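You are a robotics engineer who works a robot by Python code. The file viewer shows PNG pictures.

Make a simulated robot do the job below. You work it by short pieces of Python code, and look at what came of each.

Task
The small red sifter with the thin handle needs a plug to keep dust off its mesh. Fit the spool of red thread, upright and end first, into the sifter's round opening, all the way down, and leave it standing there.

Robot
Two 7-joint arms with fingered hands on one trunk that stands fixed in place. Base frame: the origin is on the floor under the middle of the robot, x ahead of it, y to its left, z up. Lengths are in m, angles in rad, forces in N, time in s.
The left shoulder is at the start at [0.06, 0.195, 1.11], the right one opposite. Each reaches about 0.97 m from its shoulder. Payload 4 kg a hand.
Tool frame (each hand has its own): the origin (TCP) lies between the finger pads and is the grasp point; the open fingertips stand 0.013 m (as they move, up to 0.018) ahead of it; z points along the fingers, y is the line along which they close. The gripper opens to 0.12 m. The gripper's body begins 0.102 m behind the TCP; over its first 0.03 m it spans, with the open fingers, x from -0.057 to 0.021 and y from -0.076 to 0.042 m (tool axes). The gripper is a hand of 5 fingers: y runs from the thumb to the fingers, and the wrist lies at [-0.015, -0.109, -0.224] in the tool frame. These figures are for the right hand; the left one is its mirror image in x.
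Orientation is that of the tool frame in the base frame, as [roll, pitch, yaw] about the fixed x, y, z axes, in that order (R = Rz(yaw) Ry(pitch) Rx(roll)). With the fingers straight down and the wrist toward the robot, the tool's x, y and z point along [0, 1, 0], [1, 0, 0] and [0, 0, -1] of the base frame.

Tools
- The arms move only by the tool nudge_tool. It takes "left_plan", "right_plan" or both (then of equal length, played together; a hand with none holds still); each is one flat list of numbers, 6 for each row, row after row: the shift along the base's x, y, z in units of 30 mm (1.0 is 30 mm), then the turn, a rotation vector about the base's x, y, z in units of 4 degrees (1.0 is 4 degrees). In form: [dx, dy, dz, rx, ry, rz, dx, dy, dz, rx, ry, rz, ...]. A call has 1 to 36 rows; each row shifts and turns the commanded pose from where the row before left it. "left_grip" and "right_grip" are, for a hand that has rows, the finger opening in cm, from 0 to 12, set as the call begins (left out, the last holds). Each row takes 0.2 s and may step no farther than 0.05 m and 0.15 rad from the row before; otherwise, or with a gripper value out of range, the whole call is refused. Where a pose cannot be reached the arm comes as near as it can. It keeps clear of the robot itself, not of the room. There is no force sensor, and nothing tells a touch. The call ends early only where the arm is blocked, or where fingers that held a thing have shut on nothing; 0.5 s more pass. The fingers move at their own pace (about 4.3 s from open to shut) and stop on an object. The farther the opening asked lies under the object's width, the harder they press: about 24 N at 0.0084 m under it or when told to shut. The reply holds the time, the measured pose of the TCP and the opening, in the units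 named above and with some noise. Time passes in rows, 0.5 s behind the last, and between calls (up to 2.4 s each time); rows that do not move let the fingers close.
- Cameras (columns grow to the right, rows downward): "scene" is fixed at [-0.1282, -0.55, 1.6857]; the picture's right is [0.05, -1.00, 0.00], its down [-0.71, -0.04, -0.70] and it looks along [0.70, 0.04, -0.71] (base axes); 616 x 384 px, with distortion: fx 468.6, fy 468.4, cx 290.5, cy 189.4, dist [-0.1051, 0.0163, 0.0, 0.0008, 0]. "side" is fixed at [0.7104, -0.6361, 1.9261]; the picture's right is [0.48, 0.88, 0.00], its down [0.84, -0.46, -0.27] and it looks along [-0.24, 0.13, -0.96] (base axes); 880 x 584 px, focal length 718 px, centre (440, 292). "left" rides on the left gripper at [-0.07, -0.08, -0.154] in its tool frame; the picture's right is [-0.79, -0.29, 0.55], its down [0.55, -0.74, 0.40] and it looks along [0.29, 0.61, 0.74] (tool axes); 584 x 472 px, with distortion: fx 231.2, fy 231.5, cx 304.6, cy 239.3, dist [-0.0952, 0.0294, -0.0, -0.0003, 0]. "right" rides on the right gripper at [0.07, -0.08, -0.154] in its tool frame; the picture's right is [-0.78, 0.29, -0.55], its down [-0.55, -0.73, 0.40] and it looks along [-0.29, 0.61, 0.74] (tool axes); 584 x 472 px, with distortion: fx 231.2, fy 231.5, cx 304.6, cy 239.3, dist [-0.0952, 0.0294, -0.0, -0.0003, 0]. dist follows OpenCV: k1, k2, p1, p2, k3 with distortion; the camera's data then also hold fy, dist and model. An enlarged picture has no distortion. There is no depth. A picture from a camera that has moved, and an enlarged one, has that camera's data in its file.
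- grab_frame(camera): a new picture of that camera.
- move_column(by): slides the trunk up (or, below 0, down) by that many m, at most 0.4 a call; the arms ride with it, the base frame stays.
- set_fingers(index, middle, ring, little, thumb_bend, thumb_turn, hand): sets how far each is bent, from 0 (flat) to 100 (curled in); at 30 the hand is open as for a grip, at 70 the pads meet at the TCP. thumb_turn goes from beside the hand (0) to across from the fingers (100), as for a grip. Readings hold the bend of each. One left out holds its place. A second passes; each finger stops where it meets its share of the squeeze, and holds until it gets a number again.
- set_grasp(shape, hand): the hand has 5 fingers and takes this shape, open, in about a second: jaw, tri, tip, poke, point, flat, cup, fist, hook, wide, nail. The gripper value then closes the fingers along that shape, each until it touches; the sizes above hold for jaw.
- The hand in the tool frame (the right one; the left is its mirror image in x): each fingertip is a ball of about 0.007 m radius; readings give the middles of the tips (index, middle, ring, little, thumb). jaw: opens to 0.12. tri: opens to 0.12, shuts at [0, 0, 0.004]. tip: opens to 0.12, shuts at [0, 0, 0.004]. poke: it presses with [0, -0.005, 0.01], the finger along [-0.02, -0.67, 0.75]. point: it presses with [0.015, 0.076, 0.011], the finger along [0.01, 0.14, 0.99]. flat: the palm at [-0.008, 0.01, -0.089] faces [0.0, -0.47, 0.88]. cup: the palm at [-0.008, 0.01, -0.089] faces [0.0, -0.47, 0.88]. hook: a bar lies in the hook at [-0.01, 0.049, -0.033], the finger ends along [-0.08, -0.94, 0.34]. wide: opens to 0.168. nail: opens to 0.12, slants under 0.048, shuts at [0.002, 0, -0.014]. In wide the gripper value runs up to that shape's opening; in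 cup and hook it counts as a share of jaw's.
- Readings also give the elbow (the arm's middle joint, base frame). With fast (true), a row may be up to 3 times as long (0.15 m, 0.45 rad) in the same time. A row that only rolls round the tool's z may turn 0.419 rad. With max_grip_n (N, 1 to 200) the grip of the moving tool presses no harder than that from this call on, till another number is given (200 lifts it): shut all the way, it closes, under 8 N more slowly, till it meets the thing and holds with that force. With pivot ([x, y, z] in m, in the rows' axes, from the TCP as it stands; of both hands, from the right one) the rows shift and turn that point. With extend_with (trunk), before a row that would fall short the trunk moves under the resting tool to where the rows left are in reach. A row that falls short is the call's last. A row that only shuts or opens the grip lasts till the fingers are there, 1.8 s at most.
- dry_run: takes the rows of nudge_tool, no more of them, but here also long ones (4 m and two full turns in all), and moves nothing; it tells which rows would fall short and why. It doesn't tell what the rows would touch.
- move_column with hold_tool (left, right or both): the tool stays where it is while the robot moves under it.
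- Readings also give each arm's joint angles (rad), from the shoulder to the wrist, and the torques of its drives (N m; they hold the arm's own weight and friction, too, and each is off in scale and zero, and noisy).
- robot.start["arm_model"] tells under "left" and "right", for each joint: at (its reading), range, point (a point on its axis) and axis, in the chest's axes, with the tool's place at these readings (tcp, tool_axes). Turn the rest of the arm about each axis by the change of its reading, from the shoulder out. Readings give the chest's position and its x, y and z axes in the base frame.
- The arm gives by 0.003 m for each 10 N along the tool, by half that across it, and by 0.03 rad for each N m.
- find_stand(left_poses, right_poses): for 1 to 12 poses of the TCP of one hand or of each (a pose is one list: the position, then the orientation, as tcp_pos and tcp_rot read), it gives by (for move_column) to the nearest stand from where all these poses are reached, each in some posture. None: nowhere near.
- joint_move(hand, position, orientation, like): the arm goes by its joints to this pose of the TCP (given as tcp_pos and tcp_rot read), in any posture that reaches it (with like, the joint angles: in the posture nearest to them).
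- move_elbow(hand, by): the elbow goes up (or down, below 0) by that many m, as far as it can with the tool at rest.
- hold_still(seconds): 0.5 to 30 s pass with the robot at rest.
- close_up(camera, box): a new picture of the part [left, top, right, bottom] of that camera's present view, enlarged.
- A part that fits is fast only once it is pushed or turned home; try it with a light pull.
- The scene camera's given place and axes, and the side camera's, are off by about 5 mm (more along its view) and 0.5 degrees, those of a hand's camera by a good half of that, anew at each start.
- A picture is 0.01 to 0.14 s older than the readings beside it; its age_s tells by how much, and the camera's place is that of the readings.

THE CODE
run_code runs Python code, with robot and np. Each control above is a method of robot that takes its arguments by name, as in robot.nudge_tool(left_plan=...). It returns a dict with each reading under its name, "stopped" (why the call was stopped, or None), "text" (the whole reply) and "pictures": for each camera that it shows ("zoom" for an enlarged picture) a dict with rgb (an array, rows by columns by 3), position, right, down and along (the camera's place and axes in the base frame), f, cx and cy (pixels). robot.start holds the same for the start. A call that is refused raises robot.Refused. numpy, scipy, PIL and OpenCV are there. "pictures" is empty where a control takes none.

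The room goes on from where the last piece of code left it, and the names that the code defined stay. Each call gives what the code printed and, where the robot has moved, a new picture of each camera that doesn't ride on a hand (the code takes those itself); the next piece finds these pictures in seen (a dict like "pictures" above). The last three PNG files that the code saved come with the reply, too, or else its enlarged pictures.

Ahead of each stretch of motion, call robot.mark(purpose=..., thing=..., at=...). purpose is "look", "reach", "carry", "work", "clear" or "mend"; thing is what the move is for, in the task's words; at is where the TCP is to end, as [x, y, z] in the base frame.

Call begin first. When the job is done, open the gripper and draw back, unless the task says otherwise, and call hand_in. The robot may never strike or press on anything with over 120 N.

Request:
begin()

```text
The code runs in /workdir/runs/start0.
clock: 0.0
left_tcp_pos: [0.558, -0.0833, 1.1445]
left_tcp_rot: [3.141, -0.003, 1.57]
left_finger_gap: 0.1195
left_shape: jaw
left_bend: [30.0, 30.0, 30.0, 30.0, 30.0, 97.0]
left_fingertips: [[-0.0062, 0.0672, 0.0047], [0.0111, 0.0668, 0.0049], [0.0284, 0.0683, 0.0], [0.0432, 0.0686, -0.0172], [0.0003, -0.067, 0.0019]]
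left_joint angles: [-1.576, 0.949, -1.243, 1.593, 0.346, 0.756, 0.384]
left_joint torques: [-5.03, -12.51, -6.19, -8.06, -1.1, -1.04, 0.16]
left_elbow: [0.0934, -0.0156, 1.3935]
right_tcp_pos: [0.361, -0.4904, 1.1509]
right_tcp_rot: [3.141, -0.003, 1.571]
right_finger_gap: 0.12
right_shape: jaw
right_bend: [30.0, 30.0, 30.0, 30.0, 30.0, 97.0]
right_fingertips: [[0.006, 0.0674, 0.0054], [-0.0108, 0.0663, 0.005], [-0.0277, 0.0682, 0.0006], [-0.0433, 0.0691, -0.0187], [-0.0003, -0.0666, 0.0023]]
right_joint angles: [0.49, -0.356, -0.056, 1.977, 0.086, 0.805, -0.707]
right_joint torques: [-1.31, -7.28, 3.84, -9.34, -0.3, -0.62, -0.03]
right_elbow: [-0.0177, -0.2736, 1.444]
trunk travel left (down, up): [-0.532, 0.058]
chest position: [0.0016, -0.0011, 1.1107]
chest axes: [[1.0, 0.0002, -0.0008], [-0.0002, 1.0, 0.0015], [0.0008, -0.0015, 1.0]]
at 0 s; pictures: scene, side
```

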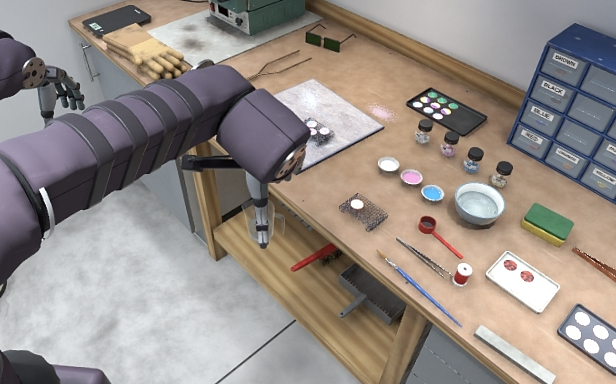

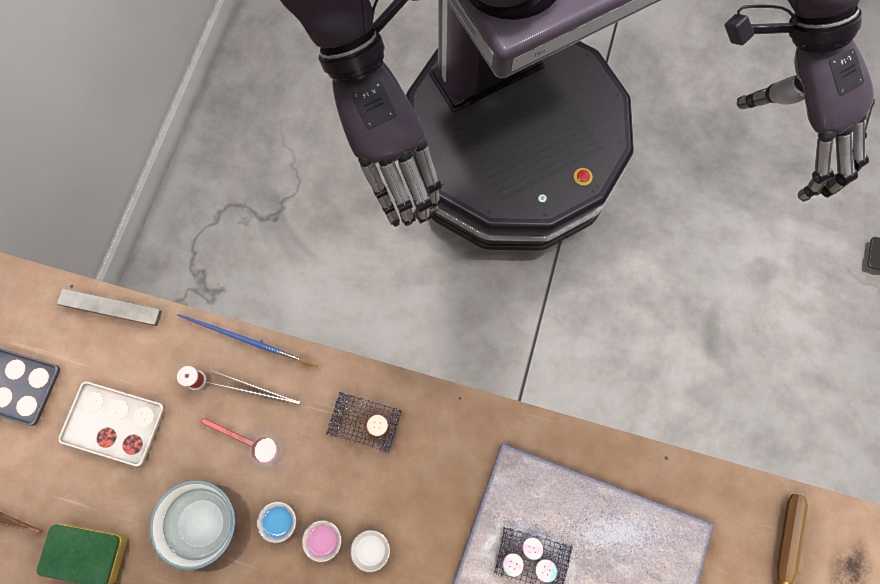

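```python
print(robot.start.keys())
print(robot.start['arm_model'])
for k,p in robot.start['pictures'].items():
    print(k,{a:b for a,b in p.items() if a!='rgb'})
from PIL import Image
z1=robot.close_up(camera='side',box=[160,350,310,480])['pictures']['zoom']
z2=robot.close_up(camera='scene',box=[400,205,495,300])['pictures']['zoom']
for z in (z1,z2): print({a:b for a,b in z.items() if a!='rgb'}, z['rgb'].shape)
Image.fromarray(z1['rgb']).save('z1.png');Image.fromarray(z2['rgb']).save('z2.png')
```

```text
dict_keys(['stopped', 'text', 'clock', 'left_tcp_pos', 'left_tcp_rot', 'left_finger_gap', 'left_shape', 'left_bend', 'left_fingertips', 'left_joint angles', 'left_joint torques', 'left_elbow', 'right_tcp_pos', 'right_tcp_rot', 'right_finger_gap', 'right_shape', 'right_bend', 'right_fingertips', 'right_joint angles', 'right_joint torques', 'right_elbow', 'trunk travel left (down, up)', 'chest position', 'chest axes', 'pictures', 'arm_model'])
{'left': {'at': [-1.57621, 0.94946, -1.24355, 1.59349, 0.34523, 0.75573, 0.38467], 'range': [[-2.25147, 2.25147], [-1.46608, 2.05949], [-2.56563, 2.56563], [0.03491, 2.56563], [-2.86234, 2.86234], [-2.00713, 2.00713], [-3.00197, 3.00197]], 'point': [[0.0593, 0.1391, -0.156], [0.0591, 0.1963, 0.0], [0.0586, 0.1369, 0.0874], [0.093, -0.0122, 0.2845], [0.2007, -0.0628, 0.2932], [0.4476, -0.0646, 0.2603], [0.4898, -0.0647, 0.2044]], 'axis': [[-0.0007, 0.3443, 0.9389], [1.0, -0.0051, 0.0026], [0.005, 0.5629, -0.8265], [0.3241, 0.781, 0.5339], [-0.9459, 0.2577, 0.1972], [0.2994, 0.9274, 0.2241], [-0.6026, 0.0017, 0.7981]], 'slides': [False, False, False, False, False, False, False], 'tcp': [0.5564, -0.08, 0.0367], 'tool_axes': [[0.0, 1.0, -0.0021], [1.0, 0.0, 0.0009], [0.0009, -0.0021, -1.0]]}, 'right': {'at': [0.49131, -0.35675, -0.0562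, 1.97711, 0.08639, 0.80425, -0.70651], 'range': [[-2.25147, 2.25147], [-1.46608, 2.05949], [-2.56563, 2.56563], [0.03491, 2.56563], [-2.86234, 2.86234], [-2.00713, 2.00713], [-3.00197, 3.00197]], 'point': [[0.0593, -0.1362, -0.1556], [0.0591, -0.1929, 0.0006], [0.0265, -0.2104, 0.0996], [-0.0196, -0.273, 0.3367], [0.0784, -0.3403, 0.3463], [0.2506, -0.5022, 0.2675], [0.2927, -0.5023, 0.2116]], 'axis': [[0.0007, 0.3415, -0.9399], [0.4715, 0.8288, 0.3015], [-0.3087, -0.1651, 0.9367], [0.5172, 0.7974, 0.311], [0.8553, -0.4679, -0.2226], [0.518, 0.7615, 0.3895], [0.6025, -0.0015, -0.7982]], 'slides': [False, False, False, False, False, False, False], 'tcp': [0.3593, -0.4877, 0.0439], 'tool_axes': [[-0.0002, 1.0, -0.0021], [1.0, 0.0002, 0.0008], [0.0008, -0.0021, -1.0]]}}
scene {'position': array([-0.1282, -0.55  ,  1.6857]), 'right': array([ 0.0511, -0.9987,  0.    ]), 'down': array([-0.7098, -0.0363, -0.7034]), 'along': array([ 0.7025,  0.0359, -0.7108]), 'f': 468.6, 'cx': 290.5, 'cy': 189.4, 'fy': 468.4, 'dist': array([-0.1051,  0.0163,  0.    ,  0.0008,  0.    ]), 'model': 'radial', 'age_s': 0.034}
right {'position': array([ 0.2814, -0.4211,  1.305 ]), 'right': array([ 0.2916, -0.7863,  0.5447]), 'down': array([-0.7364, -0.5479, -0.3968]), 'along': array([ 0.6104, -0.2854, -0.7389]), 'f': 231.2, 'cx': 304.6, 'cy': 239.3, 'fy': 231.5, 'dist': array([-0.0952,  0.0294, -0.    , -0.0003,  0.    ]), 'model': 'radial', 'age_s': 0.04}
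left {'position': array([ 0.4785, -0.1536,  1.2995]), 'right': array([-0.291 , -0.7839, -0.5485]), 'down': array([-0.735 ,  0.5502, -0.3962]), 'along': array([ 0.6124,  0.2879, -0.7363]), 'f': 231.2, 'cx': 304.6, 'cy': 239.3, 'fy': 231.5, 'dist': array([-0.0952,  0.0294, -0.    , -0.0003,  0.    ]), 'model': 'radial', 'age_s': 0.049}
side {'position': array([ 0.7104, -0.6361,  1.9261]), 'right': array([0.4797, 0.8774, 0.    ]), 'down': array([ 0.8446, -0.4618, -0.2708]), 'along': array([-0.2376,  0.1299, -0.9626]), 'f': 717.9, 'cx': 440.0, 'cy': 292.0, 'age_s': 0.043}
{'position': array([ 0.7104, -0.6361,  1.9261]), 'right': array([0.4797, 0.8774, 0.    ]), 'down': array([ 0.8446, -0.4618, -0.2708]), 'along': array([-0.2376,  0.1299, -0.9626]), 'f': 3224.9, 'cx': 1360.9, 'cy': -260.6, 'age_s': 0.043} (584, 880, 3)
{'position': array([-0.1282, -0.55  ,  1.6857]), 'right': array([ 0.0511, -0.9987,  0.    ]), 'down': array([-0.7098, -0.0363, -0.7034]), 'along': array([ 0.7025,  0.0359, -0.7108]), 'f': 1843.9, 'cx': -321.4, 'cy': -62.0, 'age_s': 0.034} (385, 616, 3)
at 0 s; pictures: z1.png, z2.png
```

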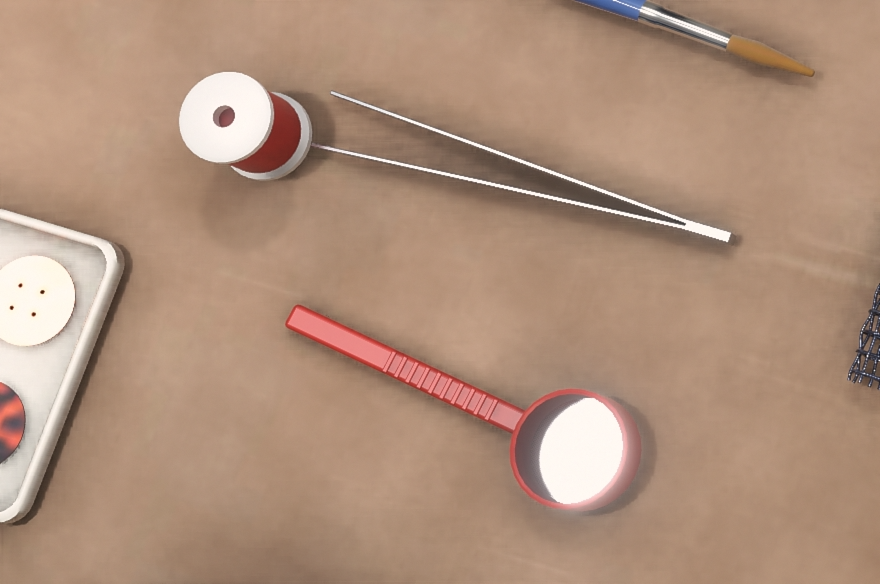

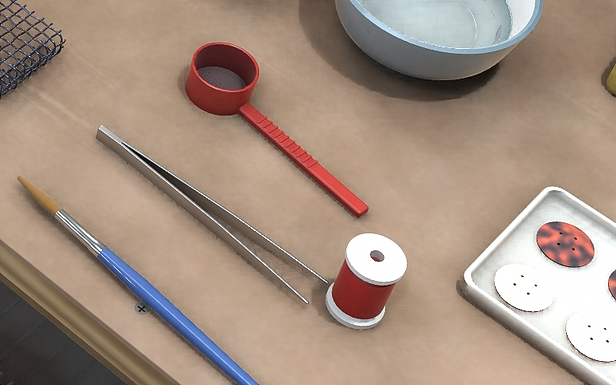

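```python
import cv2
def zoom(cam,box,name=None):
    z=robot.close_up(camera=cam,box=box)['pictures']['zoom']
    if name: Image.fromarray(z['rgb']).save(name)
    return z
A=zoom('side',[166,361,216,394],'a.png')
B=zoom('side',[238,432,292,468],'b.png')
C=zoom('scene',[438,258,488,290],'c.png')
D=zoom('scene',[404,210,454,242])
for z in (A,B,C,D): print({a:b for a,b in z.items() if a in('f','cx','cy')}, z['rgb'].shape)
```

```text
{'f': 11485.9, 'cx': 4424.0, 'cy': -1076.0} (584, 880, 3)
{'f': 11485.9, 'cx': 3240.0, 'cy': -2236.0} (584, 880, 3)
{'f': 5376.1, 'cx': -1707.8, 'cy': -797.4} (385, 616, 3)
{'f': 5542.2, 'cx': -1347.3, 'cy': -245.6} (385, 616, 3)
at 0 s; pictures: a.png, b.png, c.png
```

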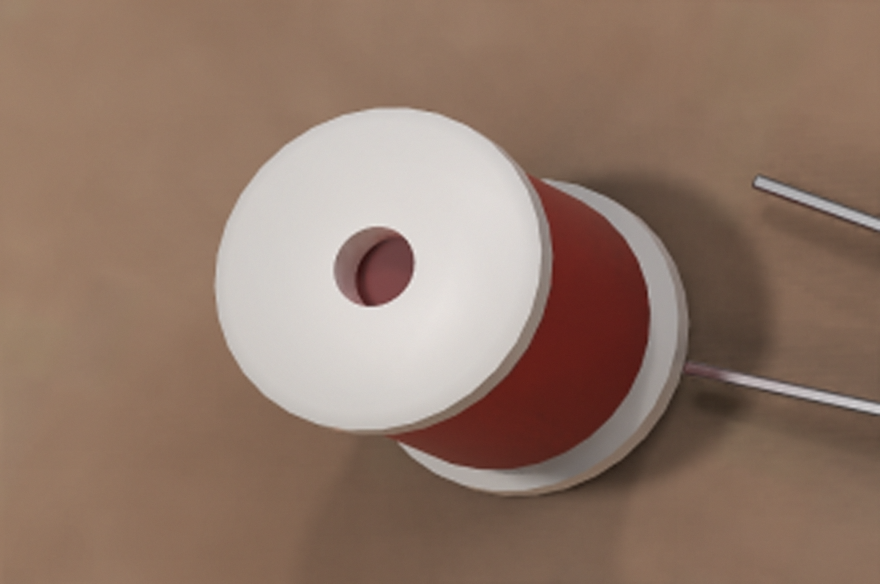

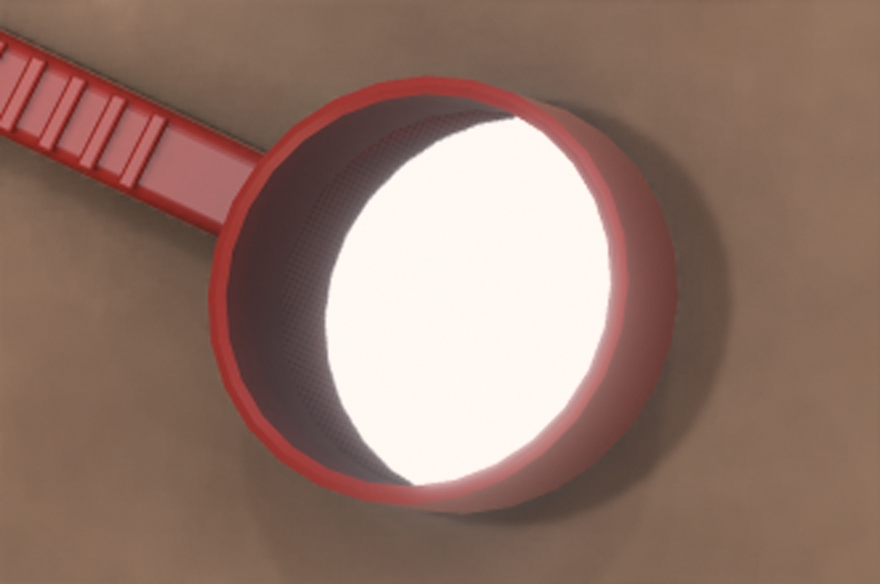

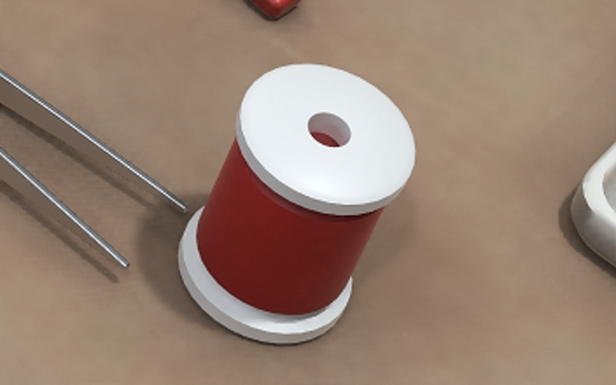

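```python
Image.fromarray(D['rgb']).save('d.png')
def ray(p,u,v):
    x=(u-p['cx'])/p['f']; y=(v-p['cy'])/p.get('fy',p['f'])
    if 'dist' in p and p['dist'] is not None:
        K=np.array([[p['f'],0,p['cx']],[0,p['fy'],p['cy']],[0,0,1]])
        x,y=cv2.undistortPoints(np.array([[[u,v]]],float),K,np.array(p['dist']))[0,0]
    d=x*np.array(p['right'])+y*np.array(p['down'])+np.array(p['along'])
    return np.array(p['position']),d/np.linalg.norm(d)
def tri(*rs):
    M=np.zeros((3,3));b=np.zeros(3)
    for o,d in rs:
        P=np.eye(3)-np.outer(d,d);M+=P;b+=P@o
    X=np.linalg.solve(M,b)
    return X,[np.linalg.norm(np.cross(X-o,d)) for o,d in rs]
def onz(p,u,v,z):
    o,d=ray(p,u,v);return o+d*(z-o[2])/d[2]
def proj(p,X):
    X=np.atleast_2d(X)-p['position']
    c=np.stack([X@p['right'],X@p['down'],X@p['along']],1)
    if 'dist' in p:
        K=np.array([[p['f'],0,p['cx']],[0,p['fy'],p['cy']],[0,0,1]])
        return cv2.projectPoints(c,np.zeros(3),np.zeros(3),K,np.array(p['dist']))[0][:,0]
    return np.stack([c[:,0]/c[:,2]*p['f']+p['cx'],c[:,1]/c[:,2]*p['f']+p['cy']],1)
print('spool top',tri(ray(A,374,267),ray(C,329,130)))
print('tweezer tip',tri(ray(A,757,181),ray(C,127,265)))
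print('tweezer end',tri(ray(z1,731,237),ray(z2,101,128)))
print('brush tip',tri(ray(z1,814,73),ray(z2,18,177)))
print('handle end',tri(ray(z1,292,315),ray(z2,364,210)))
R0=robot.grab_frame(camera='right')['pictures']['right']
Image.fromarray(R0['rgb']).save('r.png')
```

```text
spool top (array([ 0.40666356, -0.86407723,  0.94328604]), [np.float64(0.0027767205192955184), np.float64(0.0027767205192956793)])
tweezer tip (array([ 0.40416713, -0.83970072,  0.90526601]), [np.float64(0.002926667035694165), np.float64(0.002926667035694175)])
tweezer end (array([ 0.50732814, -0.74761898,  0.90911703]), [np.float64(0.0026359449644518186), np.float64(0.0026359449644518217)])
brush tip (array([ 0.47284586, -0.70134364,  0.90792185]), [np.float64(0.003295743363664394), np.float64(0.003295743363664409)])
handle end (array([ 0.46277686, -0.87915163,  0.90535126]), [np.float64(0.002617663730134265), np.float64(0.002617663730134469)])
at 0 s; pictures: d.png, r.png
```

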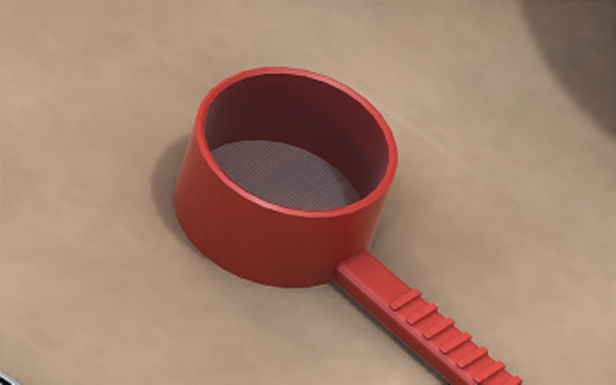

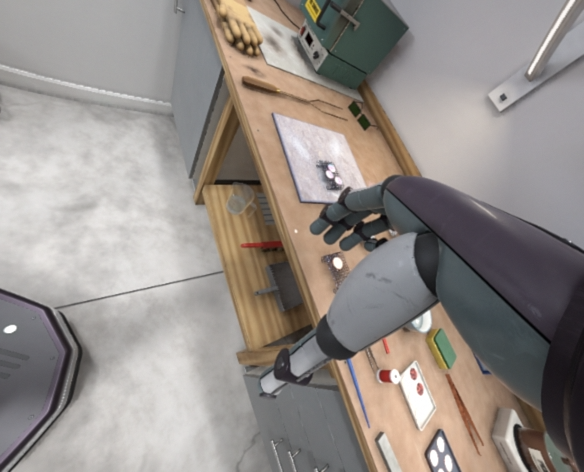

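```python
E=zoom('right',[345,335,435,408],'e.png')
L0=robot.grab_frame(camera='left')['pictures']['left']
Image.fromarray(L0['rgb']).save('l.png')
print('sifter',tri(ray(B,418,290),ray(D,297,142)))
print(proj(L0,[[0.407,-0.864,0.943],[0.54,-0.82,0.92]]))
print(proj(E,[[0.4067,-0.8641,0.9433]]))
F=zoom('side',[340,130,480,240],'f.png')
```

```text
sifter (array([ 0.54402852, -0.81743204,  0.92100399]), [np.float64(0.0027607933985806937), np.float64(0.0027607933985807384)])
[[ 3.71265360e+09 -9.47429885e+08]
 [ 4.92339051e+04 -1.77389158e+04]]
[[303.24042349 270.08983065]]
at 0 s; pictures: e.png, l.png, f.png
```

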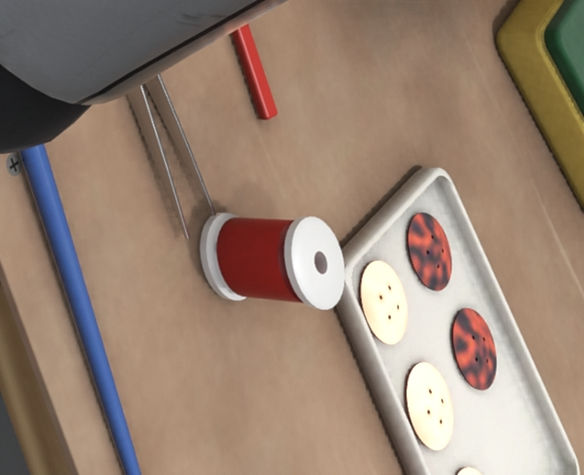

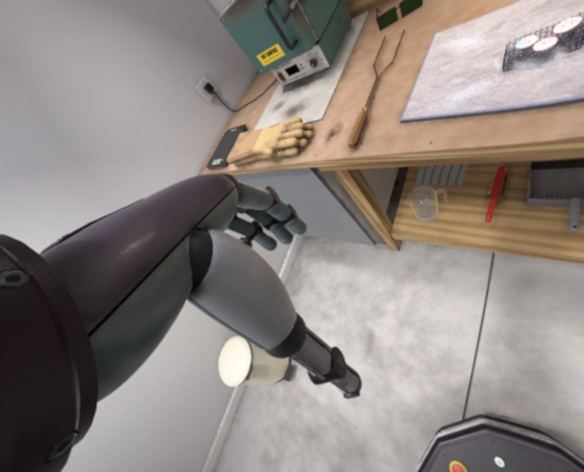

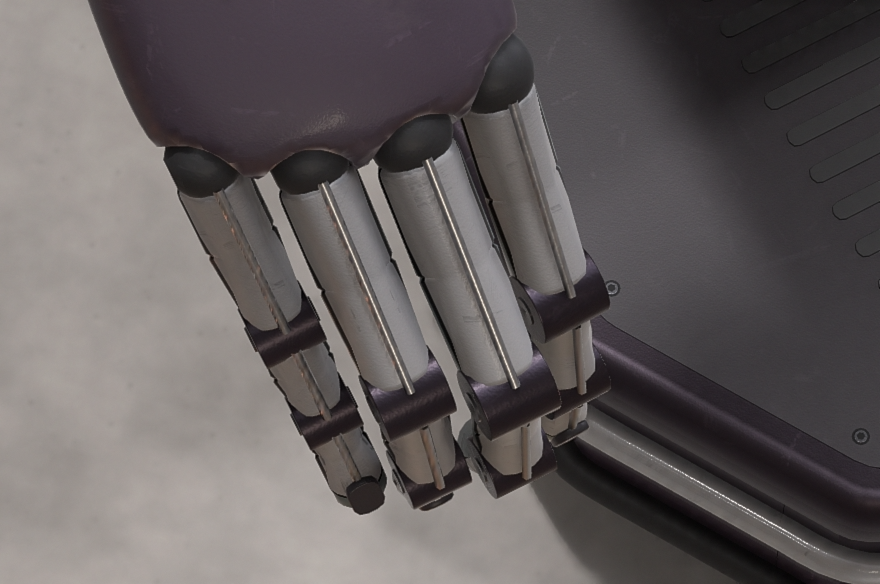

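```python
from scipy.spatial.transform import Rotation as Rot
from scipy.optimize import least_squares
print('spool top',tri(ray(A,374,267),ray(C,329,130),ray(E,321,262)))
print(tri(ray(A,374,267),ray(E,321,262)),tri(ray(C,329,130),ray(E,321,262)))
def circfit(p,pts,z):
    P=np.array([onz(p,u,v,z)[:2] for u,v in pts])
    r=least_squares(lambda q:np.linalg.norm(P-q[:2],axis=1)-q[2],[*P.mean(0),0.015])
    return np.round(r.x,4),np.round(np.abs(r.fun).max(),5)
def circ(c,r,z,n=90):
    t=np.linspace(0,2*np.pi,n);return np.stack([c[0]+r*np.cos(t),c[1]+r*np.sin(t),z+0*t],1)
def draw(p,curves,name,scale=1):
    im=cv2.resize(p['rgb'],None,fx=scale,fy=scale,interpolation=cv2.INTER_CUBIC).copy()
    cols=[(0,255,0),(0,255,255),(255,255,0),(0,0,255),(255,0,255),(255,128,0)]
    for i,c in enumerate(curves):
        for u,v in proj(p,c): cv2.circle(im,(int(round(((u+.5)*scale-.5)*16)),int(round(((v+.5)*scale-.5)*16))),14,cols[i%6],-1,cv2.LINE_AA,4)
    if name: Image.fromarray(im).save(name)
    return im
print('spool flange side',circfit(A,[(216,285),(395,107),(541,250),(360,430),(262,170),(500,365)],0.942))
print('sifter outer side',circfit(B,[(209,305),(430,77),(627,275),(410,503)],0.921))
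print('sifter inner side',circfit(B,[(227,303),(430,95),(611,275),(412,485)],0.921))
so=circfit(D,[(196,125),(275,67),(398,160),(320,218)],0.921);print('sifter outer scene',so)
print('sifter inner scene',circfit(D,[(205,126),(276,73),(390,159),(318,211)],0.921))
sp=circfit(C,[(241,115),(308,64),(415,152),(345,205)],0.942);print('spool scene',sp)
draw(D,[circ(so[0],so[0][2],0.921),circ(so[0],so[0][2],0.900),circ(so[0],so[0][2]-.0016,0.902)],'d.png',2)
draw(C,[circ(sp[0],sp[0][2],0.942),circ(sp[0],sp[0][2],0.939),circ(sp[0],sp[0][2],0.904)],'c.png',2)

def Rtool(az):
    a=np.radians(az);y=np.array([np.cos(a),np.sin(a),0]);z=np.array([0,0,-1.]);return np.stack([np.cross(y,z),y,z],1)
def rows_from(P,Rs):
    out=[]
    for i in range(1,len(P)):
        out+=list((P[i]-P[i-1])/0.03)+list(np.degrees(Rot.from_matrix(Rs[i]@Rs[i-1].T).as_rotvec())/4)
    return [float(x) for x in out]
def mj(n):
    t=np.linspace(0,1,n+1);return t*t*(3-2*t)
def line(p0,R0_,p1,R1,n):
    s=mj(n);rv=Rot.from_matrix(R1@R0_.T).as_rotvec()
    return [np.array(p0)+(np.array(p1)-p0)*k for k in s],[Rot.from_rotvec(rv*k).as_matrix()@R0_ for k in s]
p0=np.array(robot.start['right_tcp_pos']);Rs0=Rot.from_euler('xyz',robot.start['right_tcp_rot']).as_matrix()
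for az in(-30,-50,-70):
    P,Rs=line(p0,Rs0,[0.407,-0.864,1.0],Rtool(az),12)
    P+=[np.array([0.407,-0.864,0.94]),np.array([0.407,-0.864,0.99]),np.array([0.544,-0.817,0.99]),np.array([0.544,-0.817,0.94])];Rs+=[Rs[-1]]*4
    print(az,robot.dry_run(right_plan=rows_from(P,Rs))['text'])
```

```text
spool top (array([ 0.40763899, -0.8637394 ,  0.94754385]), [np.float64(0.0020986253903884713), np.float64(0.004758407325831002), np.float64(0.003446988963583858)])
(array([ 0.40903157, -0.86461799,  0.95075435]), [np.float64(0.0008555049434733637), np.float64(0.0008555049434733694)]) (array([ 0.40625894, -0.86053131,  0.94996967]), [np.float64(0.003848090198904768), np.float64(0.0038480901989045636)])
spool flange side (array([ 0.4059, -0.8668,  0.014 ]), np.float64(9e-05))
sifter outer side (array([ 0.5434, -0.8202,  0.0178]), np.float64(1e-05))
sifter inner side (array([ 0.5435, -0.8201,  0.0164]), np.float64(3e-05))
sifter outer scene (array([ 0.5441, -0.8145,  0.018 ]), np.float64(4e-05))
sifter inner scene (array([ 0.5442, -0.8147,  0.0165]), np.float64(2e-05))
spool scene (array([ 0.4067, -0.8613,  0.014 ]), np.float64(6e-05))
-30 every row is in reach
right fingertips at the last pose, as now bent (base frame): [[0.604, -0.845, 0.937], [0.596, -0.86, 0.937], [0.588, -0.875, 0.942], [0.582, -0.889, 0.96], [0.485, -0.783, 0.94]]
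-50 every row is in reach
right fingertips at the last pose, as now bent (base frame): [[0.591, -0.864, 0.937], [0.578, -0.875, 0.937], [0.566, -0.887, 0.942], [0.555, -0.897, 0.96], [0.5, -0.766, 0.94]]
-70 every row is in reach
right fingertips at the last pose, as now bent (base frame): [[0.572, -0.878, 0.937], [0.556, -0.884, 0.937], [0.54, -0.89, 0.942], [0.527, -0.896, 0.96], [0.52, -0.754, 0.94]]
at 0 s; pictures: scene, side, d.png, c.png
```

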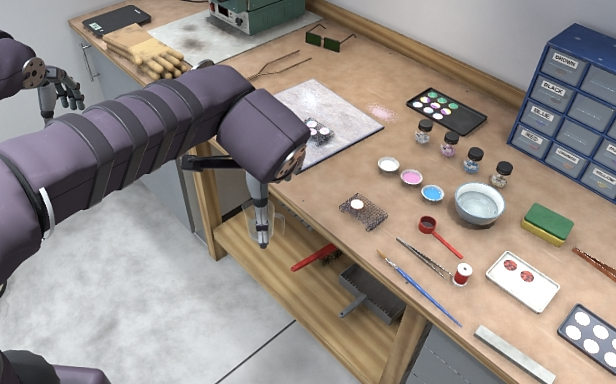

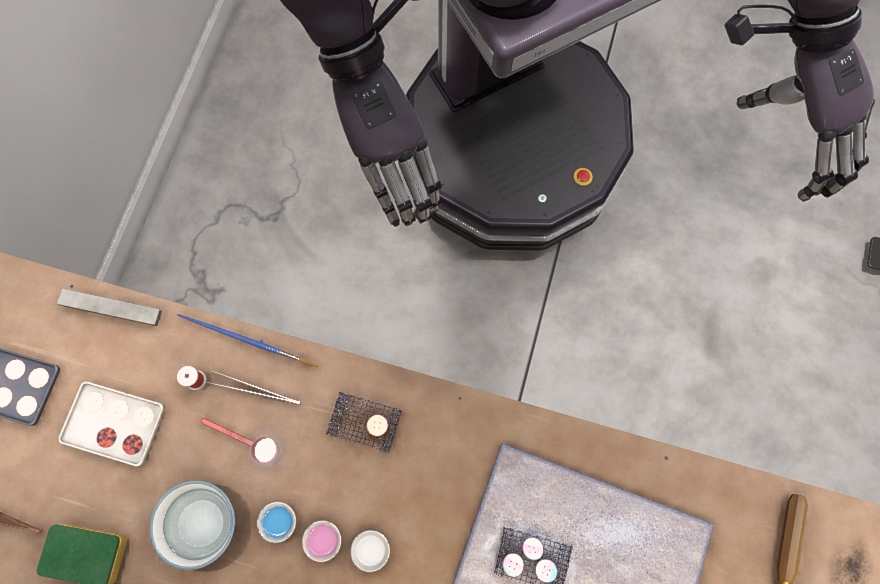

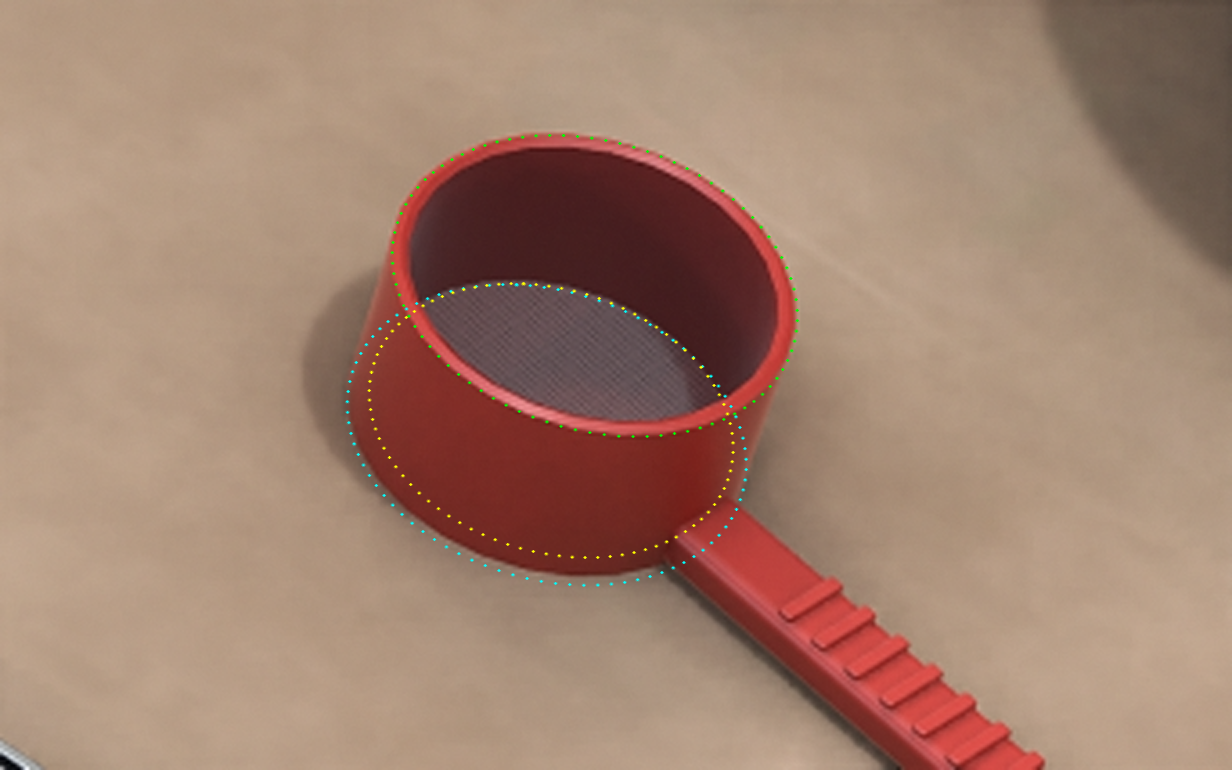

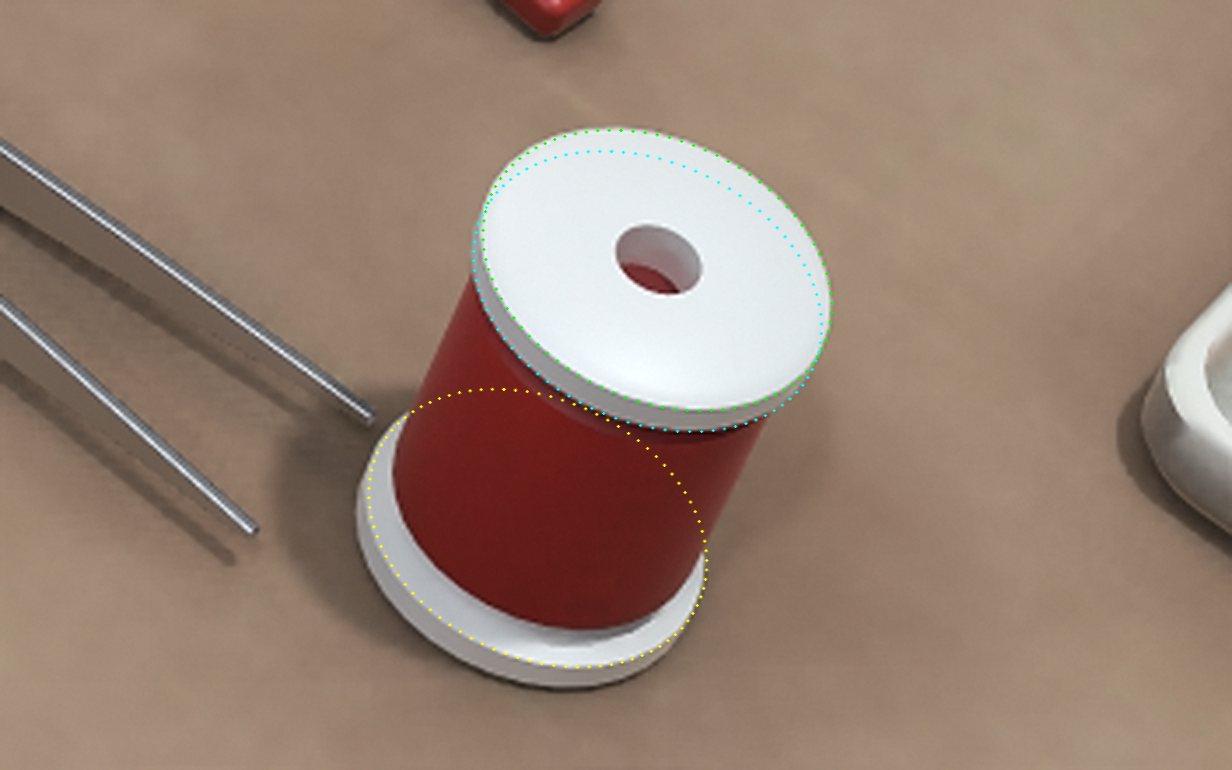

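```python
AZ=-55;RG=Rtool(AZ)
spool=np.array([0.4075,-0.8645])
pre=np.array([*(spool+0.0025*RG[:2,0]),0.988])
robot.mark(purpose='reach',thing='spool of red thread',at=[float(pre[0]),float(pre[1]),0.942])
r=robot.set_grasp(shape='tri',hand='right')
p0=np.array(r['right_tcp_pos']);Rs0=Rot.from_euler('xyz',r['right_tcp_rot']).as_matrix()
print(p0,r['right_tcp_rot'],r['right_fingertips'])
P,Rs=line(p0,Rs0,pre,RG,15)
r=robot.nudge_tool(right_plan=rows_from(P,Rs),right_grip=5.5)
print(r['text'])
r1=r
R1=robot.grab_frame(camera='right')['pictures']['right']
Image.fromarray(R1['rgb']).save('r.png')
```

```text
[ 0.3606 -0.4908  1.1509] [-3.14, -0.003, 1.571] [[0.008, 0.0672, 0.0053], [-0.0098, 0.0671, 0.0048], [-0.0245, -0.0104, -0.0595], [-0.0371, -0.0115, -0.067], [-0.0002, -0.0671, 0.0007]]
clock: 5.4
left_tcp_pos: [0.5581, -0.0836, 1.1446]
left_tcp_rot: [-3.14, -0.003, 1.57]
left_finger_gap: 0.1195
left_shape: jaw
left_bend: [30.0, 30.0, 30.0, 30.0, 30.0, 97.0]
left_fingertips: [[-0.0062, 0.0672, 0.0047], [0.0111, 0.0668, 0.0049], [0.0284, 0.0683, 0.0], [0.0432, 0.0686, -0.0172], [0.0003, -0.067, 0.0019]]
left_joint angles: [-1.578, 0.948, -1.244, 1.595, 0.344, 0.756, 0.384]
left_joint torques: [-4.46, -12.55, -5.76, -7.72, -1.08, -1.01, 0.06]
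left_elbow: [0.0968, -0.0158, 1.3958]
right_tcp_pos: [0.4088, -0.8616, 0.9892]
right_tcp_rot: [-3.14, 0.004, 0.616]
right_finger_gap: 0.0539
right_shape: tri
right_bend: [52.0, 51.0, 95.0, 96.0, 52.0, 100.0]
right_fingertips: [[0.0091, 0.034, 0.0052], [-0.009, 0.0352, 0.0041], [-0.0235, -0.0103, -0.0652], [-0.0371, -0.0111, -0.0726], [-0.0002, -0.0346, 0.0045]]
right_joint angles: [0.768, 0.618, -0.377, 1.011, 0.147, 0.597, -0.168]
right_joint torques: [-4.86, -24.49, -0.96, -9.41, -0.82, -0.86, 0.03]
right_elbow: [0.2187, -0.4478, 1.3004]
right joints allow a turn about the tool's z of: [1.222, -0.698]
trunk travel left (down, up): [-0.532, 0.058]
chest position: [0.0012, -0.0026, 1.109]
chest axes: [[1.0, 0.0, -0.0014], [0.0, 1.0, 0.0024], [0.0014, -0.0024, 1.0]]
at 5 s; pictures: scene, side, r.png
```

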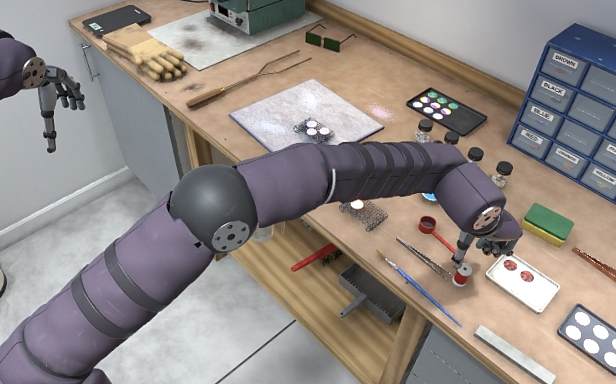

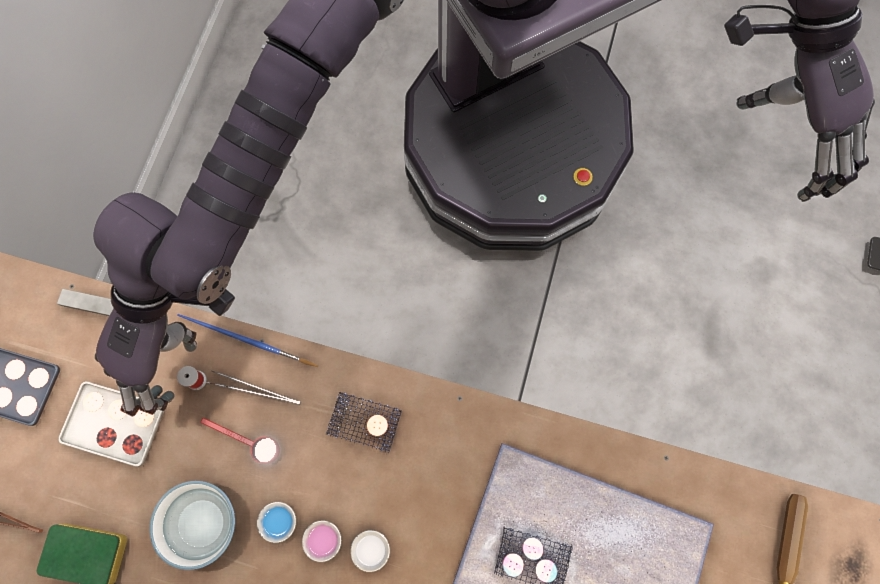

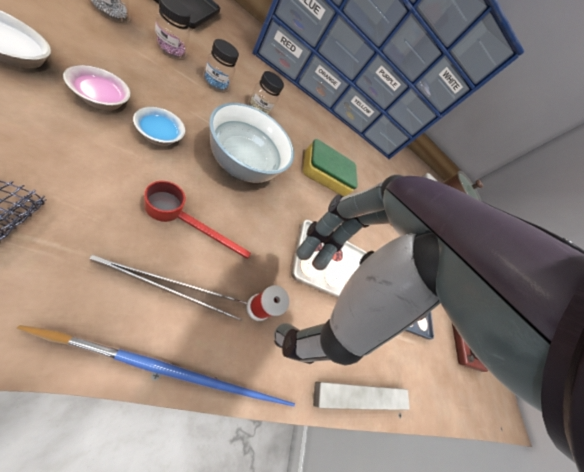

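```python
def tips(r):
    R=Rot.from_euler('xyz',r['right_tcp_rot']).as_matrix()
    return np.array(r['right_tcp_pos'])+np.array(r['right_fingertips'])@R.T
def ball(p,c,rad=0.007,n=40):
    d=c-p['position'];d/=np.linalg.norm(d);a=np.cross(d,[0,0,1]);a/=np.linalg.norm(a);b=np.cross(d,a)
    t=np.linspace(0,2*np.pi,n);return c+rad*(np.outer(np.cos(t),a)+np.outer(np.sin(t),b))
H1=zoom('right',[215,220,375,370]);S1=zoom('side',[115,318,245,422]);C1=zoom('scene',[430,225,530,292])
T=tips(r1)
for p,n,s in((H1,'h.png',2),(S1,'s.png',1.5),(C1,'c.png',2)):
    draw(p,[ball(p,T[0]),ball(p,T[1]),ball(p,T[4]),circ(spool,0.014,0.944)],n,s)
print({a:b for a,b in H1.items() if a!='rgb'})
```

```text
{'position': array([ 0.4207, -0.7541,  1.1426]), 'right': array([-0.4692, -0.6914,  0.5494]), 'down': array([-0.8753,  0.2814, -0.3934]), 'along': array([ 0.1174, -0.6654, -0.7372]), 'f': 705.5, 'cx': 322.7, 'cy': 59.6, 'age_s': 0.04}
at 5 s; pictures: h.png, s.png, c.png
```

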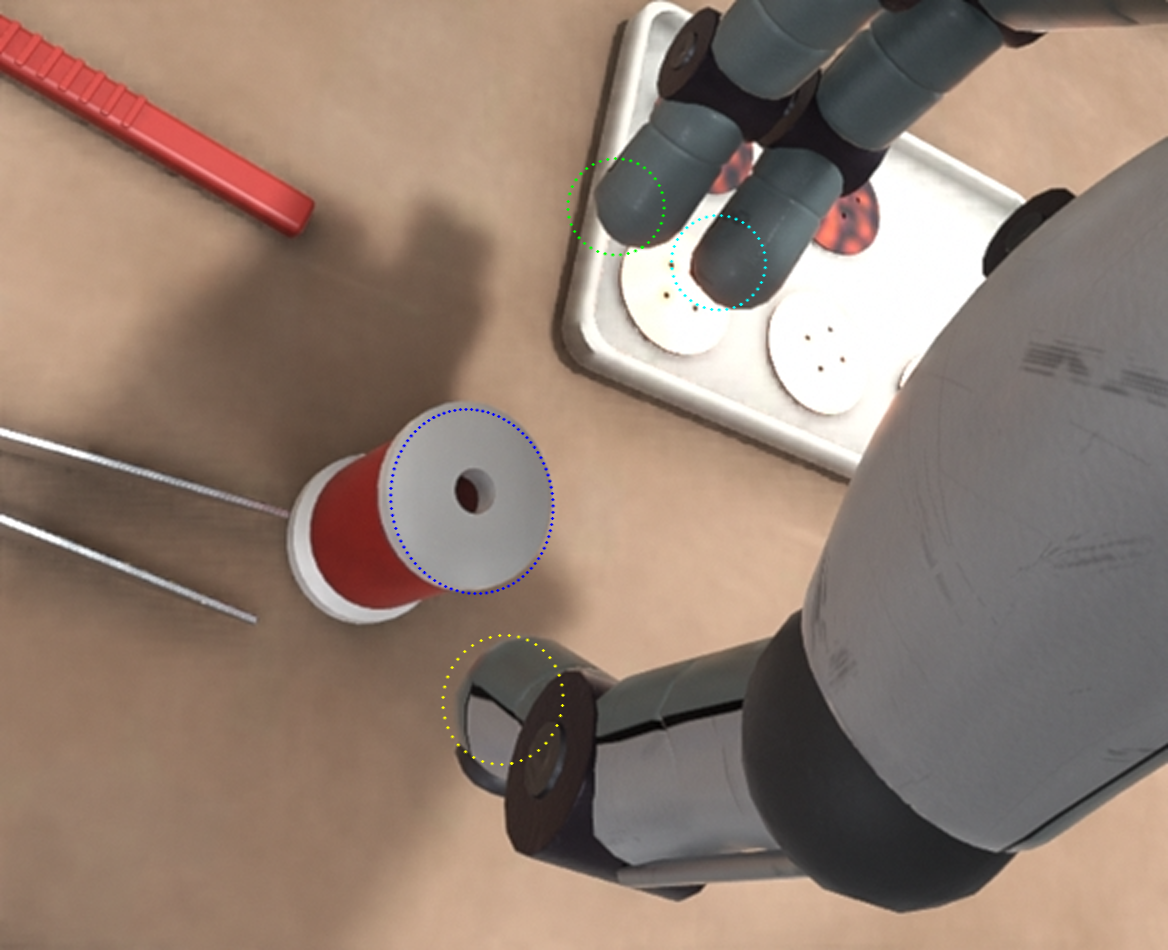

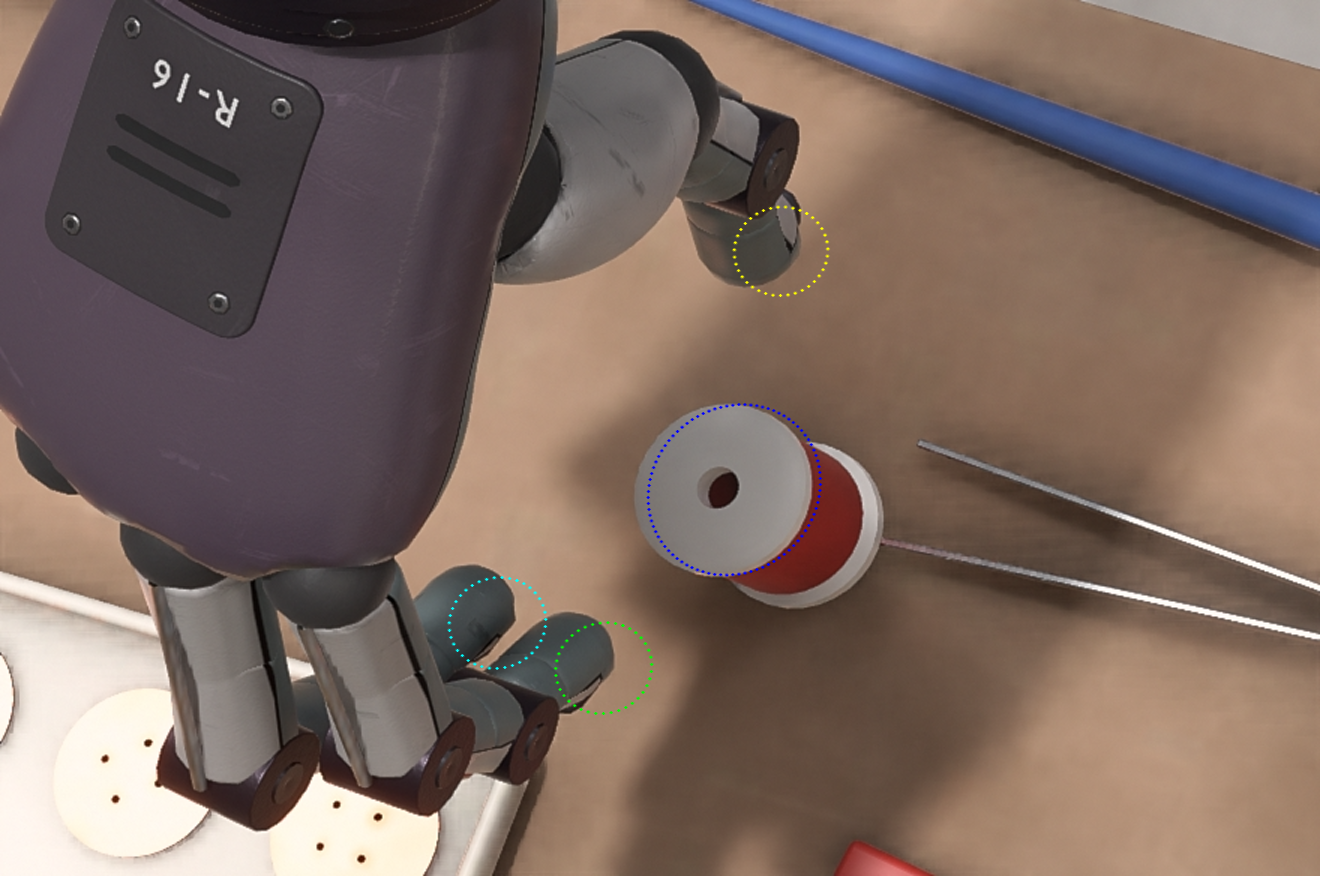

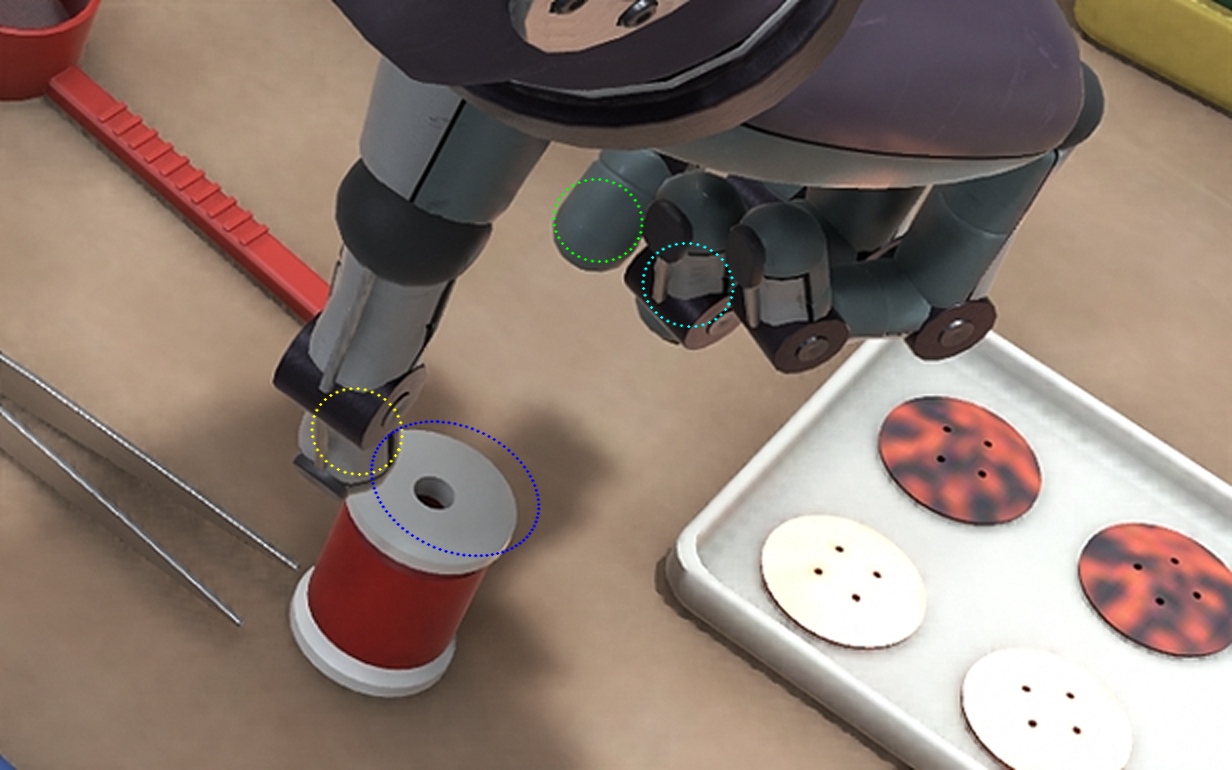

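```python
def un(uv,s): return ((uv[0]+.5)/s-.5,(uv[1]+.5)/s-.5)
H1b=zoom('right',[130,170,200,232],'h.png')
obs=[] # (point, camname, pic, uv, sigma_m)
def add(n,cn,p,uv,s,sig): obs.append((n,cn,p,un(uv,s),sig))
for n,uv in dict(i=(641,200),m=(739,262),t=(525,702)).items(): add(n,'right',H1,uv,2,.0007)
for n,uv in dict(i=(568,657),m=(468,610),t=(752,240)).items(): add(n,'side',S1,uv,1.5,.0007)
add('i','scene',C1,(597,228),2,.0007);add('t','scene',C1,(343,437),2,.0015)
for n,h,s,c in (('hole',(475,491),(718,487),(434,493)),('tw',(255,620),(919,442),(240,623))):
    add(n,'right',H1,h,2,.0003);add(n,'side',S1,s,1.5,.0003);add(n,'scene',C1,c,2,.0003)
bs=[(337,804),(378,817),(320,846),(361,859),(149,743),(105,758),(115,799),(159,783)]
bc=[(839,549),(818,571),(877,574),(856,597),(1026,688),(1070,695),(1032,723),(1076,730)]
bh=[(671,265),(666,295),(696,308),(830,329),(808,337),(842,359),(821,369)]
Ps=np.array([onz(S1,*un(x,1.5),.907) for x in bs]);Pc=np.array([onz(C1,*un(x,2),.907) for x in bc]);Ph=np.array([onz(H1,*un(x,2),.907) for x in bh])
print(Ps.round(4),Pc.round(4),Ph.round(4))
Pc+=Ps.mean(0)-Pc.mean(0);Ph+=Ps[4:].mean(0)-Ph[3:].mean(0)
for k,x in enumerate(bs): add(f'b{k}','side',S1,x,1.5,.0003)
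for x,p in zip(bc,Pc): add(f'b{np.argmin(np.linalg.norm(Ps-p,axis=1))}','scene',C1,x,2,.0003)
for x,p in zip(bh,Ph): add(f'b{np.argmin(np.linalg.norm(Ps-p,axis=1))}','right',H1,x,2,.0003)
add('sif','side',B,(418,290),1,.0003);add('sif','scene',D,(297,142),1,.0003)
add('sif','right',R1,(163.5,196),1,.001)
add('br','side',z1,(814,73),1,.0004);add('br','scene',z2,(18,177),1,.0005);add('br','right',R1,(18,327),1,.001)
def corr(p,q):
    p2=dict(p);M=np.stack([p['right'],p['down'],p['along']],1)
    p2['position']=p['position']+M@q[:3];M2=M@Rot.from_rotvec(q[3:]).as_matrix()
    p2['right'],p2['down'],p2['along']=M2.T;return p2
def BA(obs,known):
    cams=['right','side','scene'];names=sorted({o[0] for o in obs})
    X0={n:(known[n] if n in known else tri(*[ray(o[2],*o[3]) for o in obs if o[0]==n])[0]) for n in names}
    sg={'right':np.array([.002,.002,.003,.004,.004,.004]),'side':np.array([.004,.004,.007,.007,.007,.007])};sg['scene']=sg['side']
    def unp(x): return {c:x[6*i:6*i+6] for i,c in enumerate(cams)},{n:x[18+3*i:21+3*i] for i,n in enumerate(names)}
    def f(x):
        Q,X=unp(x);res=[Q[c]/sg[c] for c in cams]
        for n in known: res.append((X[n]-known[n])/.0007)
        for n,cn,p,uv,s in obs:
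            o,d=ray(corr(p,Q[cn]),*uv);res.append(np.cross(X[n]-o,d)/s)
        return np.concatenate(res)
    s=least_squares(f,np.concatenate([np.zeros(18)]+[X0[n] for n in names]),x_scale=.001)
    sd=unp(np.sqrt(np.diag(np.linalg.inv(s.jac.T@s.jac))))[1]
    return *unp(s.x),sd,s
Q,X,sd,s=BA(obs,dict(i=T[0],m=T[1],t=T[4]))
print(s.cost,{k:v.round(4) for k,v in Q.items()})
for n in X: print(n,X[n].round(4),sd[n].round(4))
print(T.round(4))
```

```text
[[ 0.4132 -0.9523  0.907 ]
 [ 0.4184 -0.9471  0.907 ]
 [ 0.4183 -0.9574  0.907 ]
 [ 0.4235 -0.9523  0.907 ]
 [ 0.3886 -0.9761  0.907 ]
 [ 0.3874 -0.9835  0.907 ]
 [ 0.3946 -0.9846  0.907 ]
 [ 0.3956 -0.9771  0.907 ]] [[ 0.4243 -0.9465  0.907 ]
 [ 0.4193 -0.9415  0.907 ]
 [ 0.4192 -0.9519  0.907 ]
 [ 0.414  -0.9468  0.907 ]
 [ 0.3963 -0.9716  0.907 ]
 [ 0.3953 -0.9789  0.907 ]
 [ 0.3891 -0.9705  0.907 ]
 [ 0.3881 -0.9778  0.907 ]] [[ 0.4265 -0.9531  0.907 ]
 [ 0.4213 -0.9479  0.907 ]
 [ 0.4158 -0.9537  0.907 ]
 [ 0.3967 -0.9864  0.907 ]
 [ 0.3978 -0.9791  0.907 ]
 [ 0.3895 -0.9852  0.907 ]
 [ 0.3902 -0.9779  0.907 ]]
7.4029326720609685 {'right': array([-0.0023,  0.0009,  0.0041, -0.001 , -0.0037,  0.0003]), 'side': array([ 0.0033,  0.0006, -0.0052, -0.0014,  0.0035,  0.0022]), 'scene': array([ 0.0012,  0.0007,  0.0033,  0.001 ,  0.0009, -0.004 ])}
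b0 [ 0.417  -0.9488  0.9072] [0.0006 0.0008 0.0012]
b1 [ 0.4224 -0.9436  0.907 ] [0.0006 0.0008 0.0012]
b2 [ 0.4222 -0.9539  0.9071] [0.0006 0.0008 0.0012]
b3 [ 0.4274 -0.9488  0.9068] [0.0006 0.0008 0.0012]
b4 [ 0.3922 -0.9726  0.9071] [0.0006 0.0009 0.0012]
b5 [ 0.3913 -0.9799  0.9071] [0.0007 0.0009 0.0012]
b6 [ 0.3984 -0.981   0.9071] [0.0007 0.0009 0.0012]
b7 [ 0.3994 -0.9736  0.9072] [0.0006 0.0009 0.0012]
br [ 0.4766 -0.7006  0.9057] [0.0009 0.001  0.0015]
hole [ 0.4096 -0.8632  0.9429] [0.0005 0.0006 0.001 ]
i [ 0.4358 -0.8846  0.9843] [0.0005 0.0005 0.0006]
m [ 0.4215 -0.8954  0.9849] [0.0005 0.0006 0.0006]
sif [ 0.5479 -0.817   0.9193] [0.0009 0.0008 0.0013]
t [ 0.3888 -0.8333  0.9849] [0.0005 0.0005 0.0006]
tw [ 0.4073 -0.8389  0.9044] [0.0006 0.0007 0.0012]
[[ 0.4358 -0.8841  0.9839]
 [ 0.4218 -0.8955  0.9851]
 [ 0.3839 -0.8667  1.0545]
 [ 0.3724 -0.8739  1.062 ]
 [ 0.3886 -0.8335  0.9848]]
at 5 s; pictures: h.png
```

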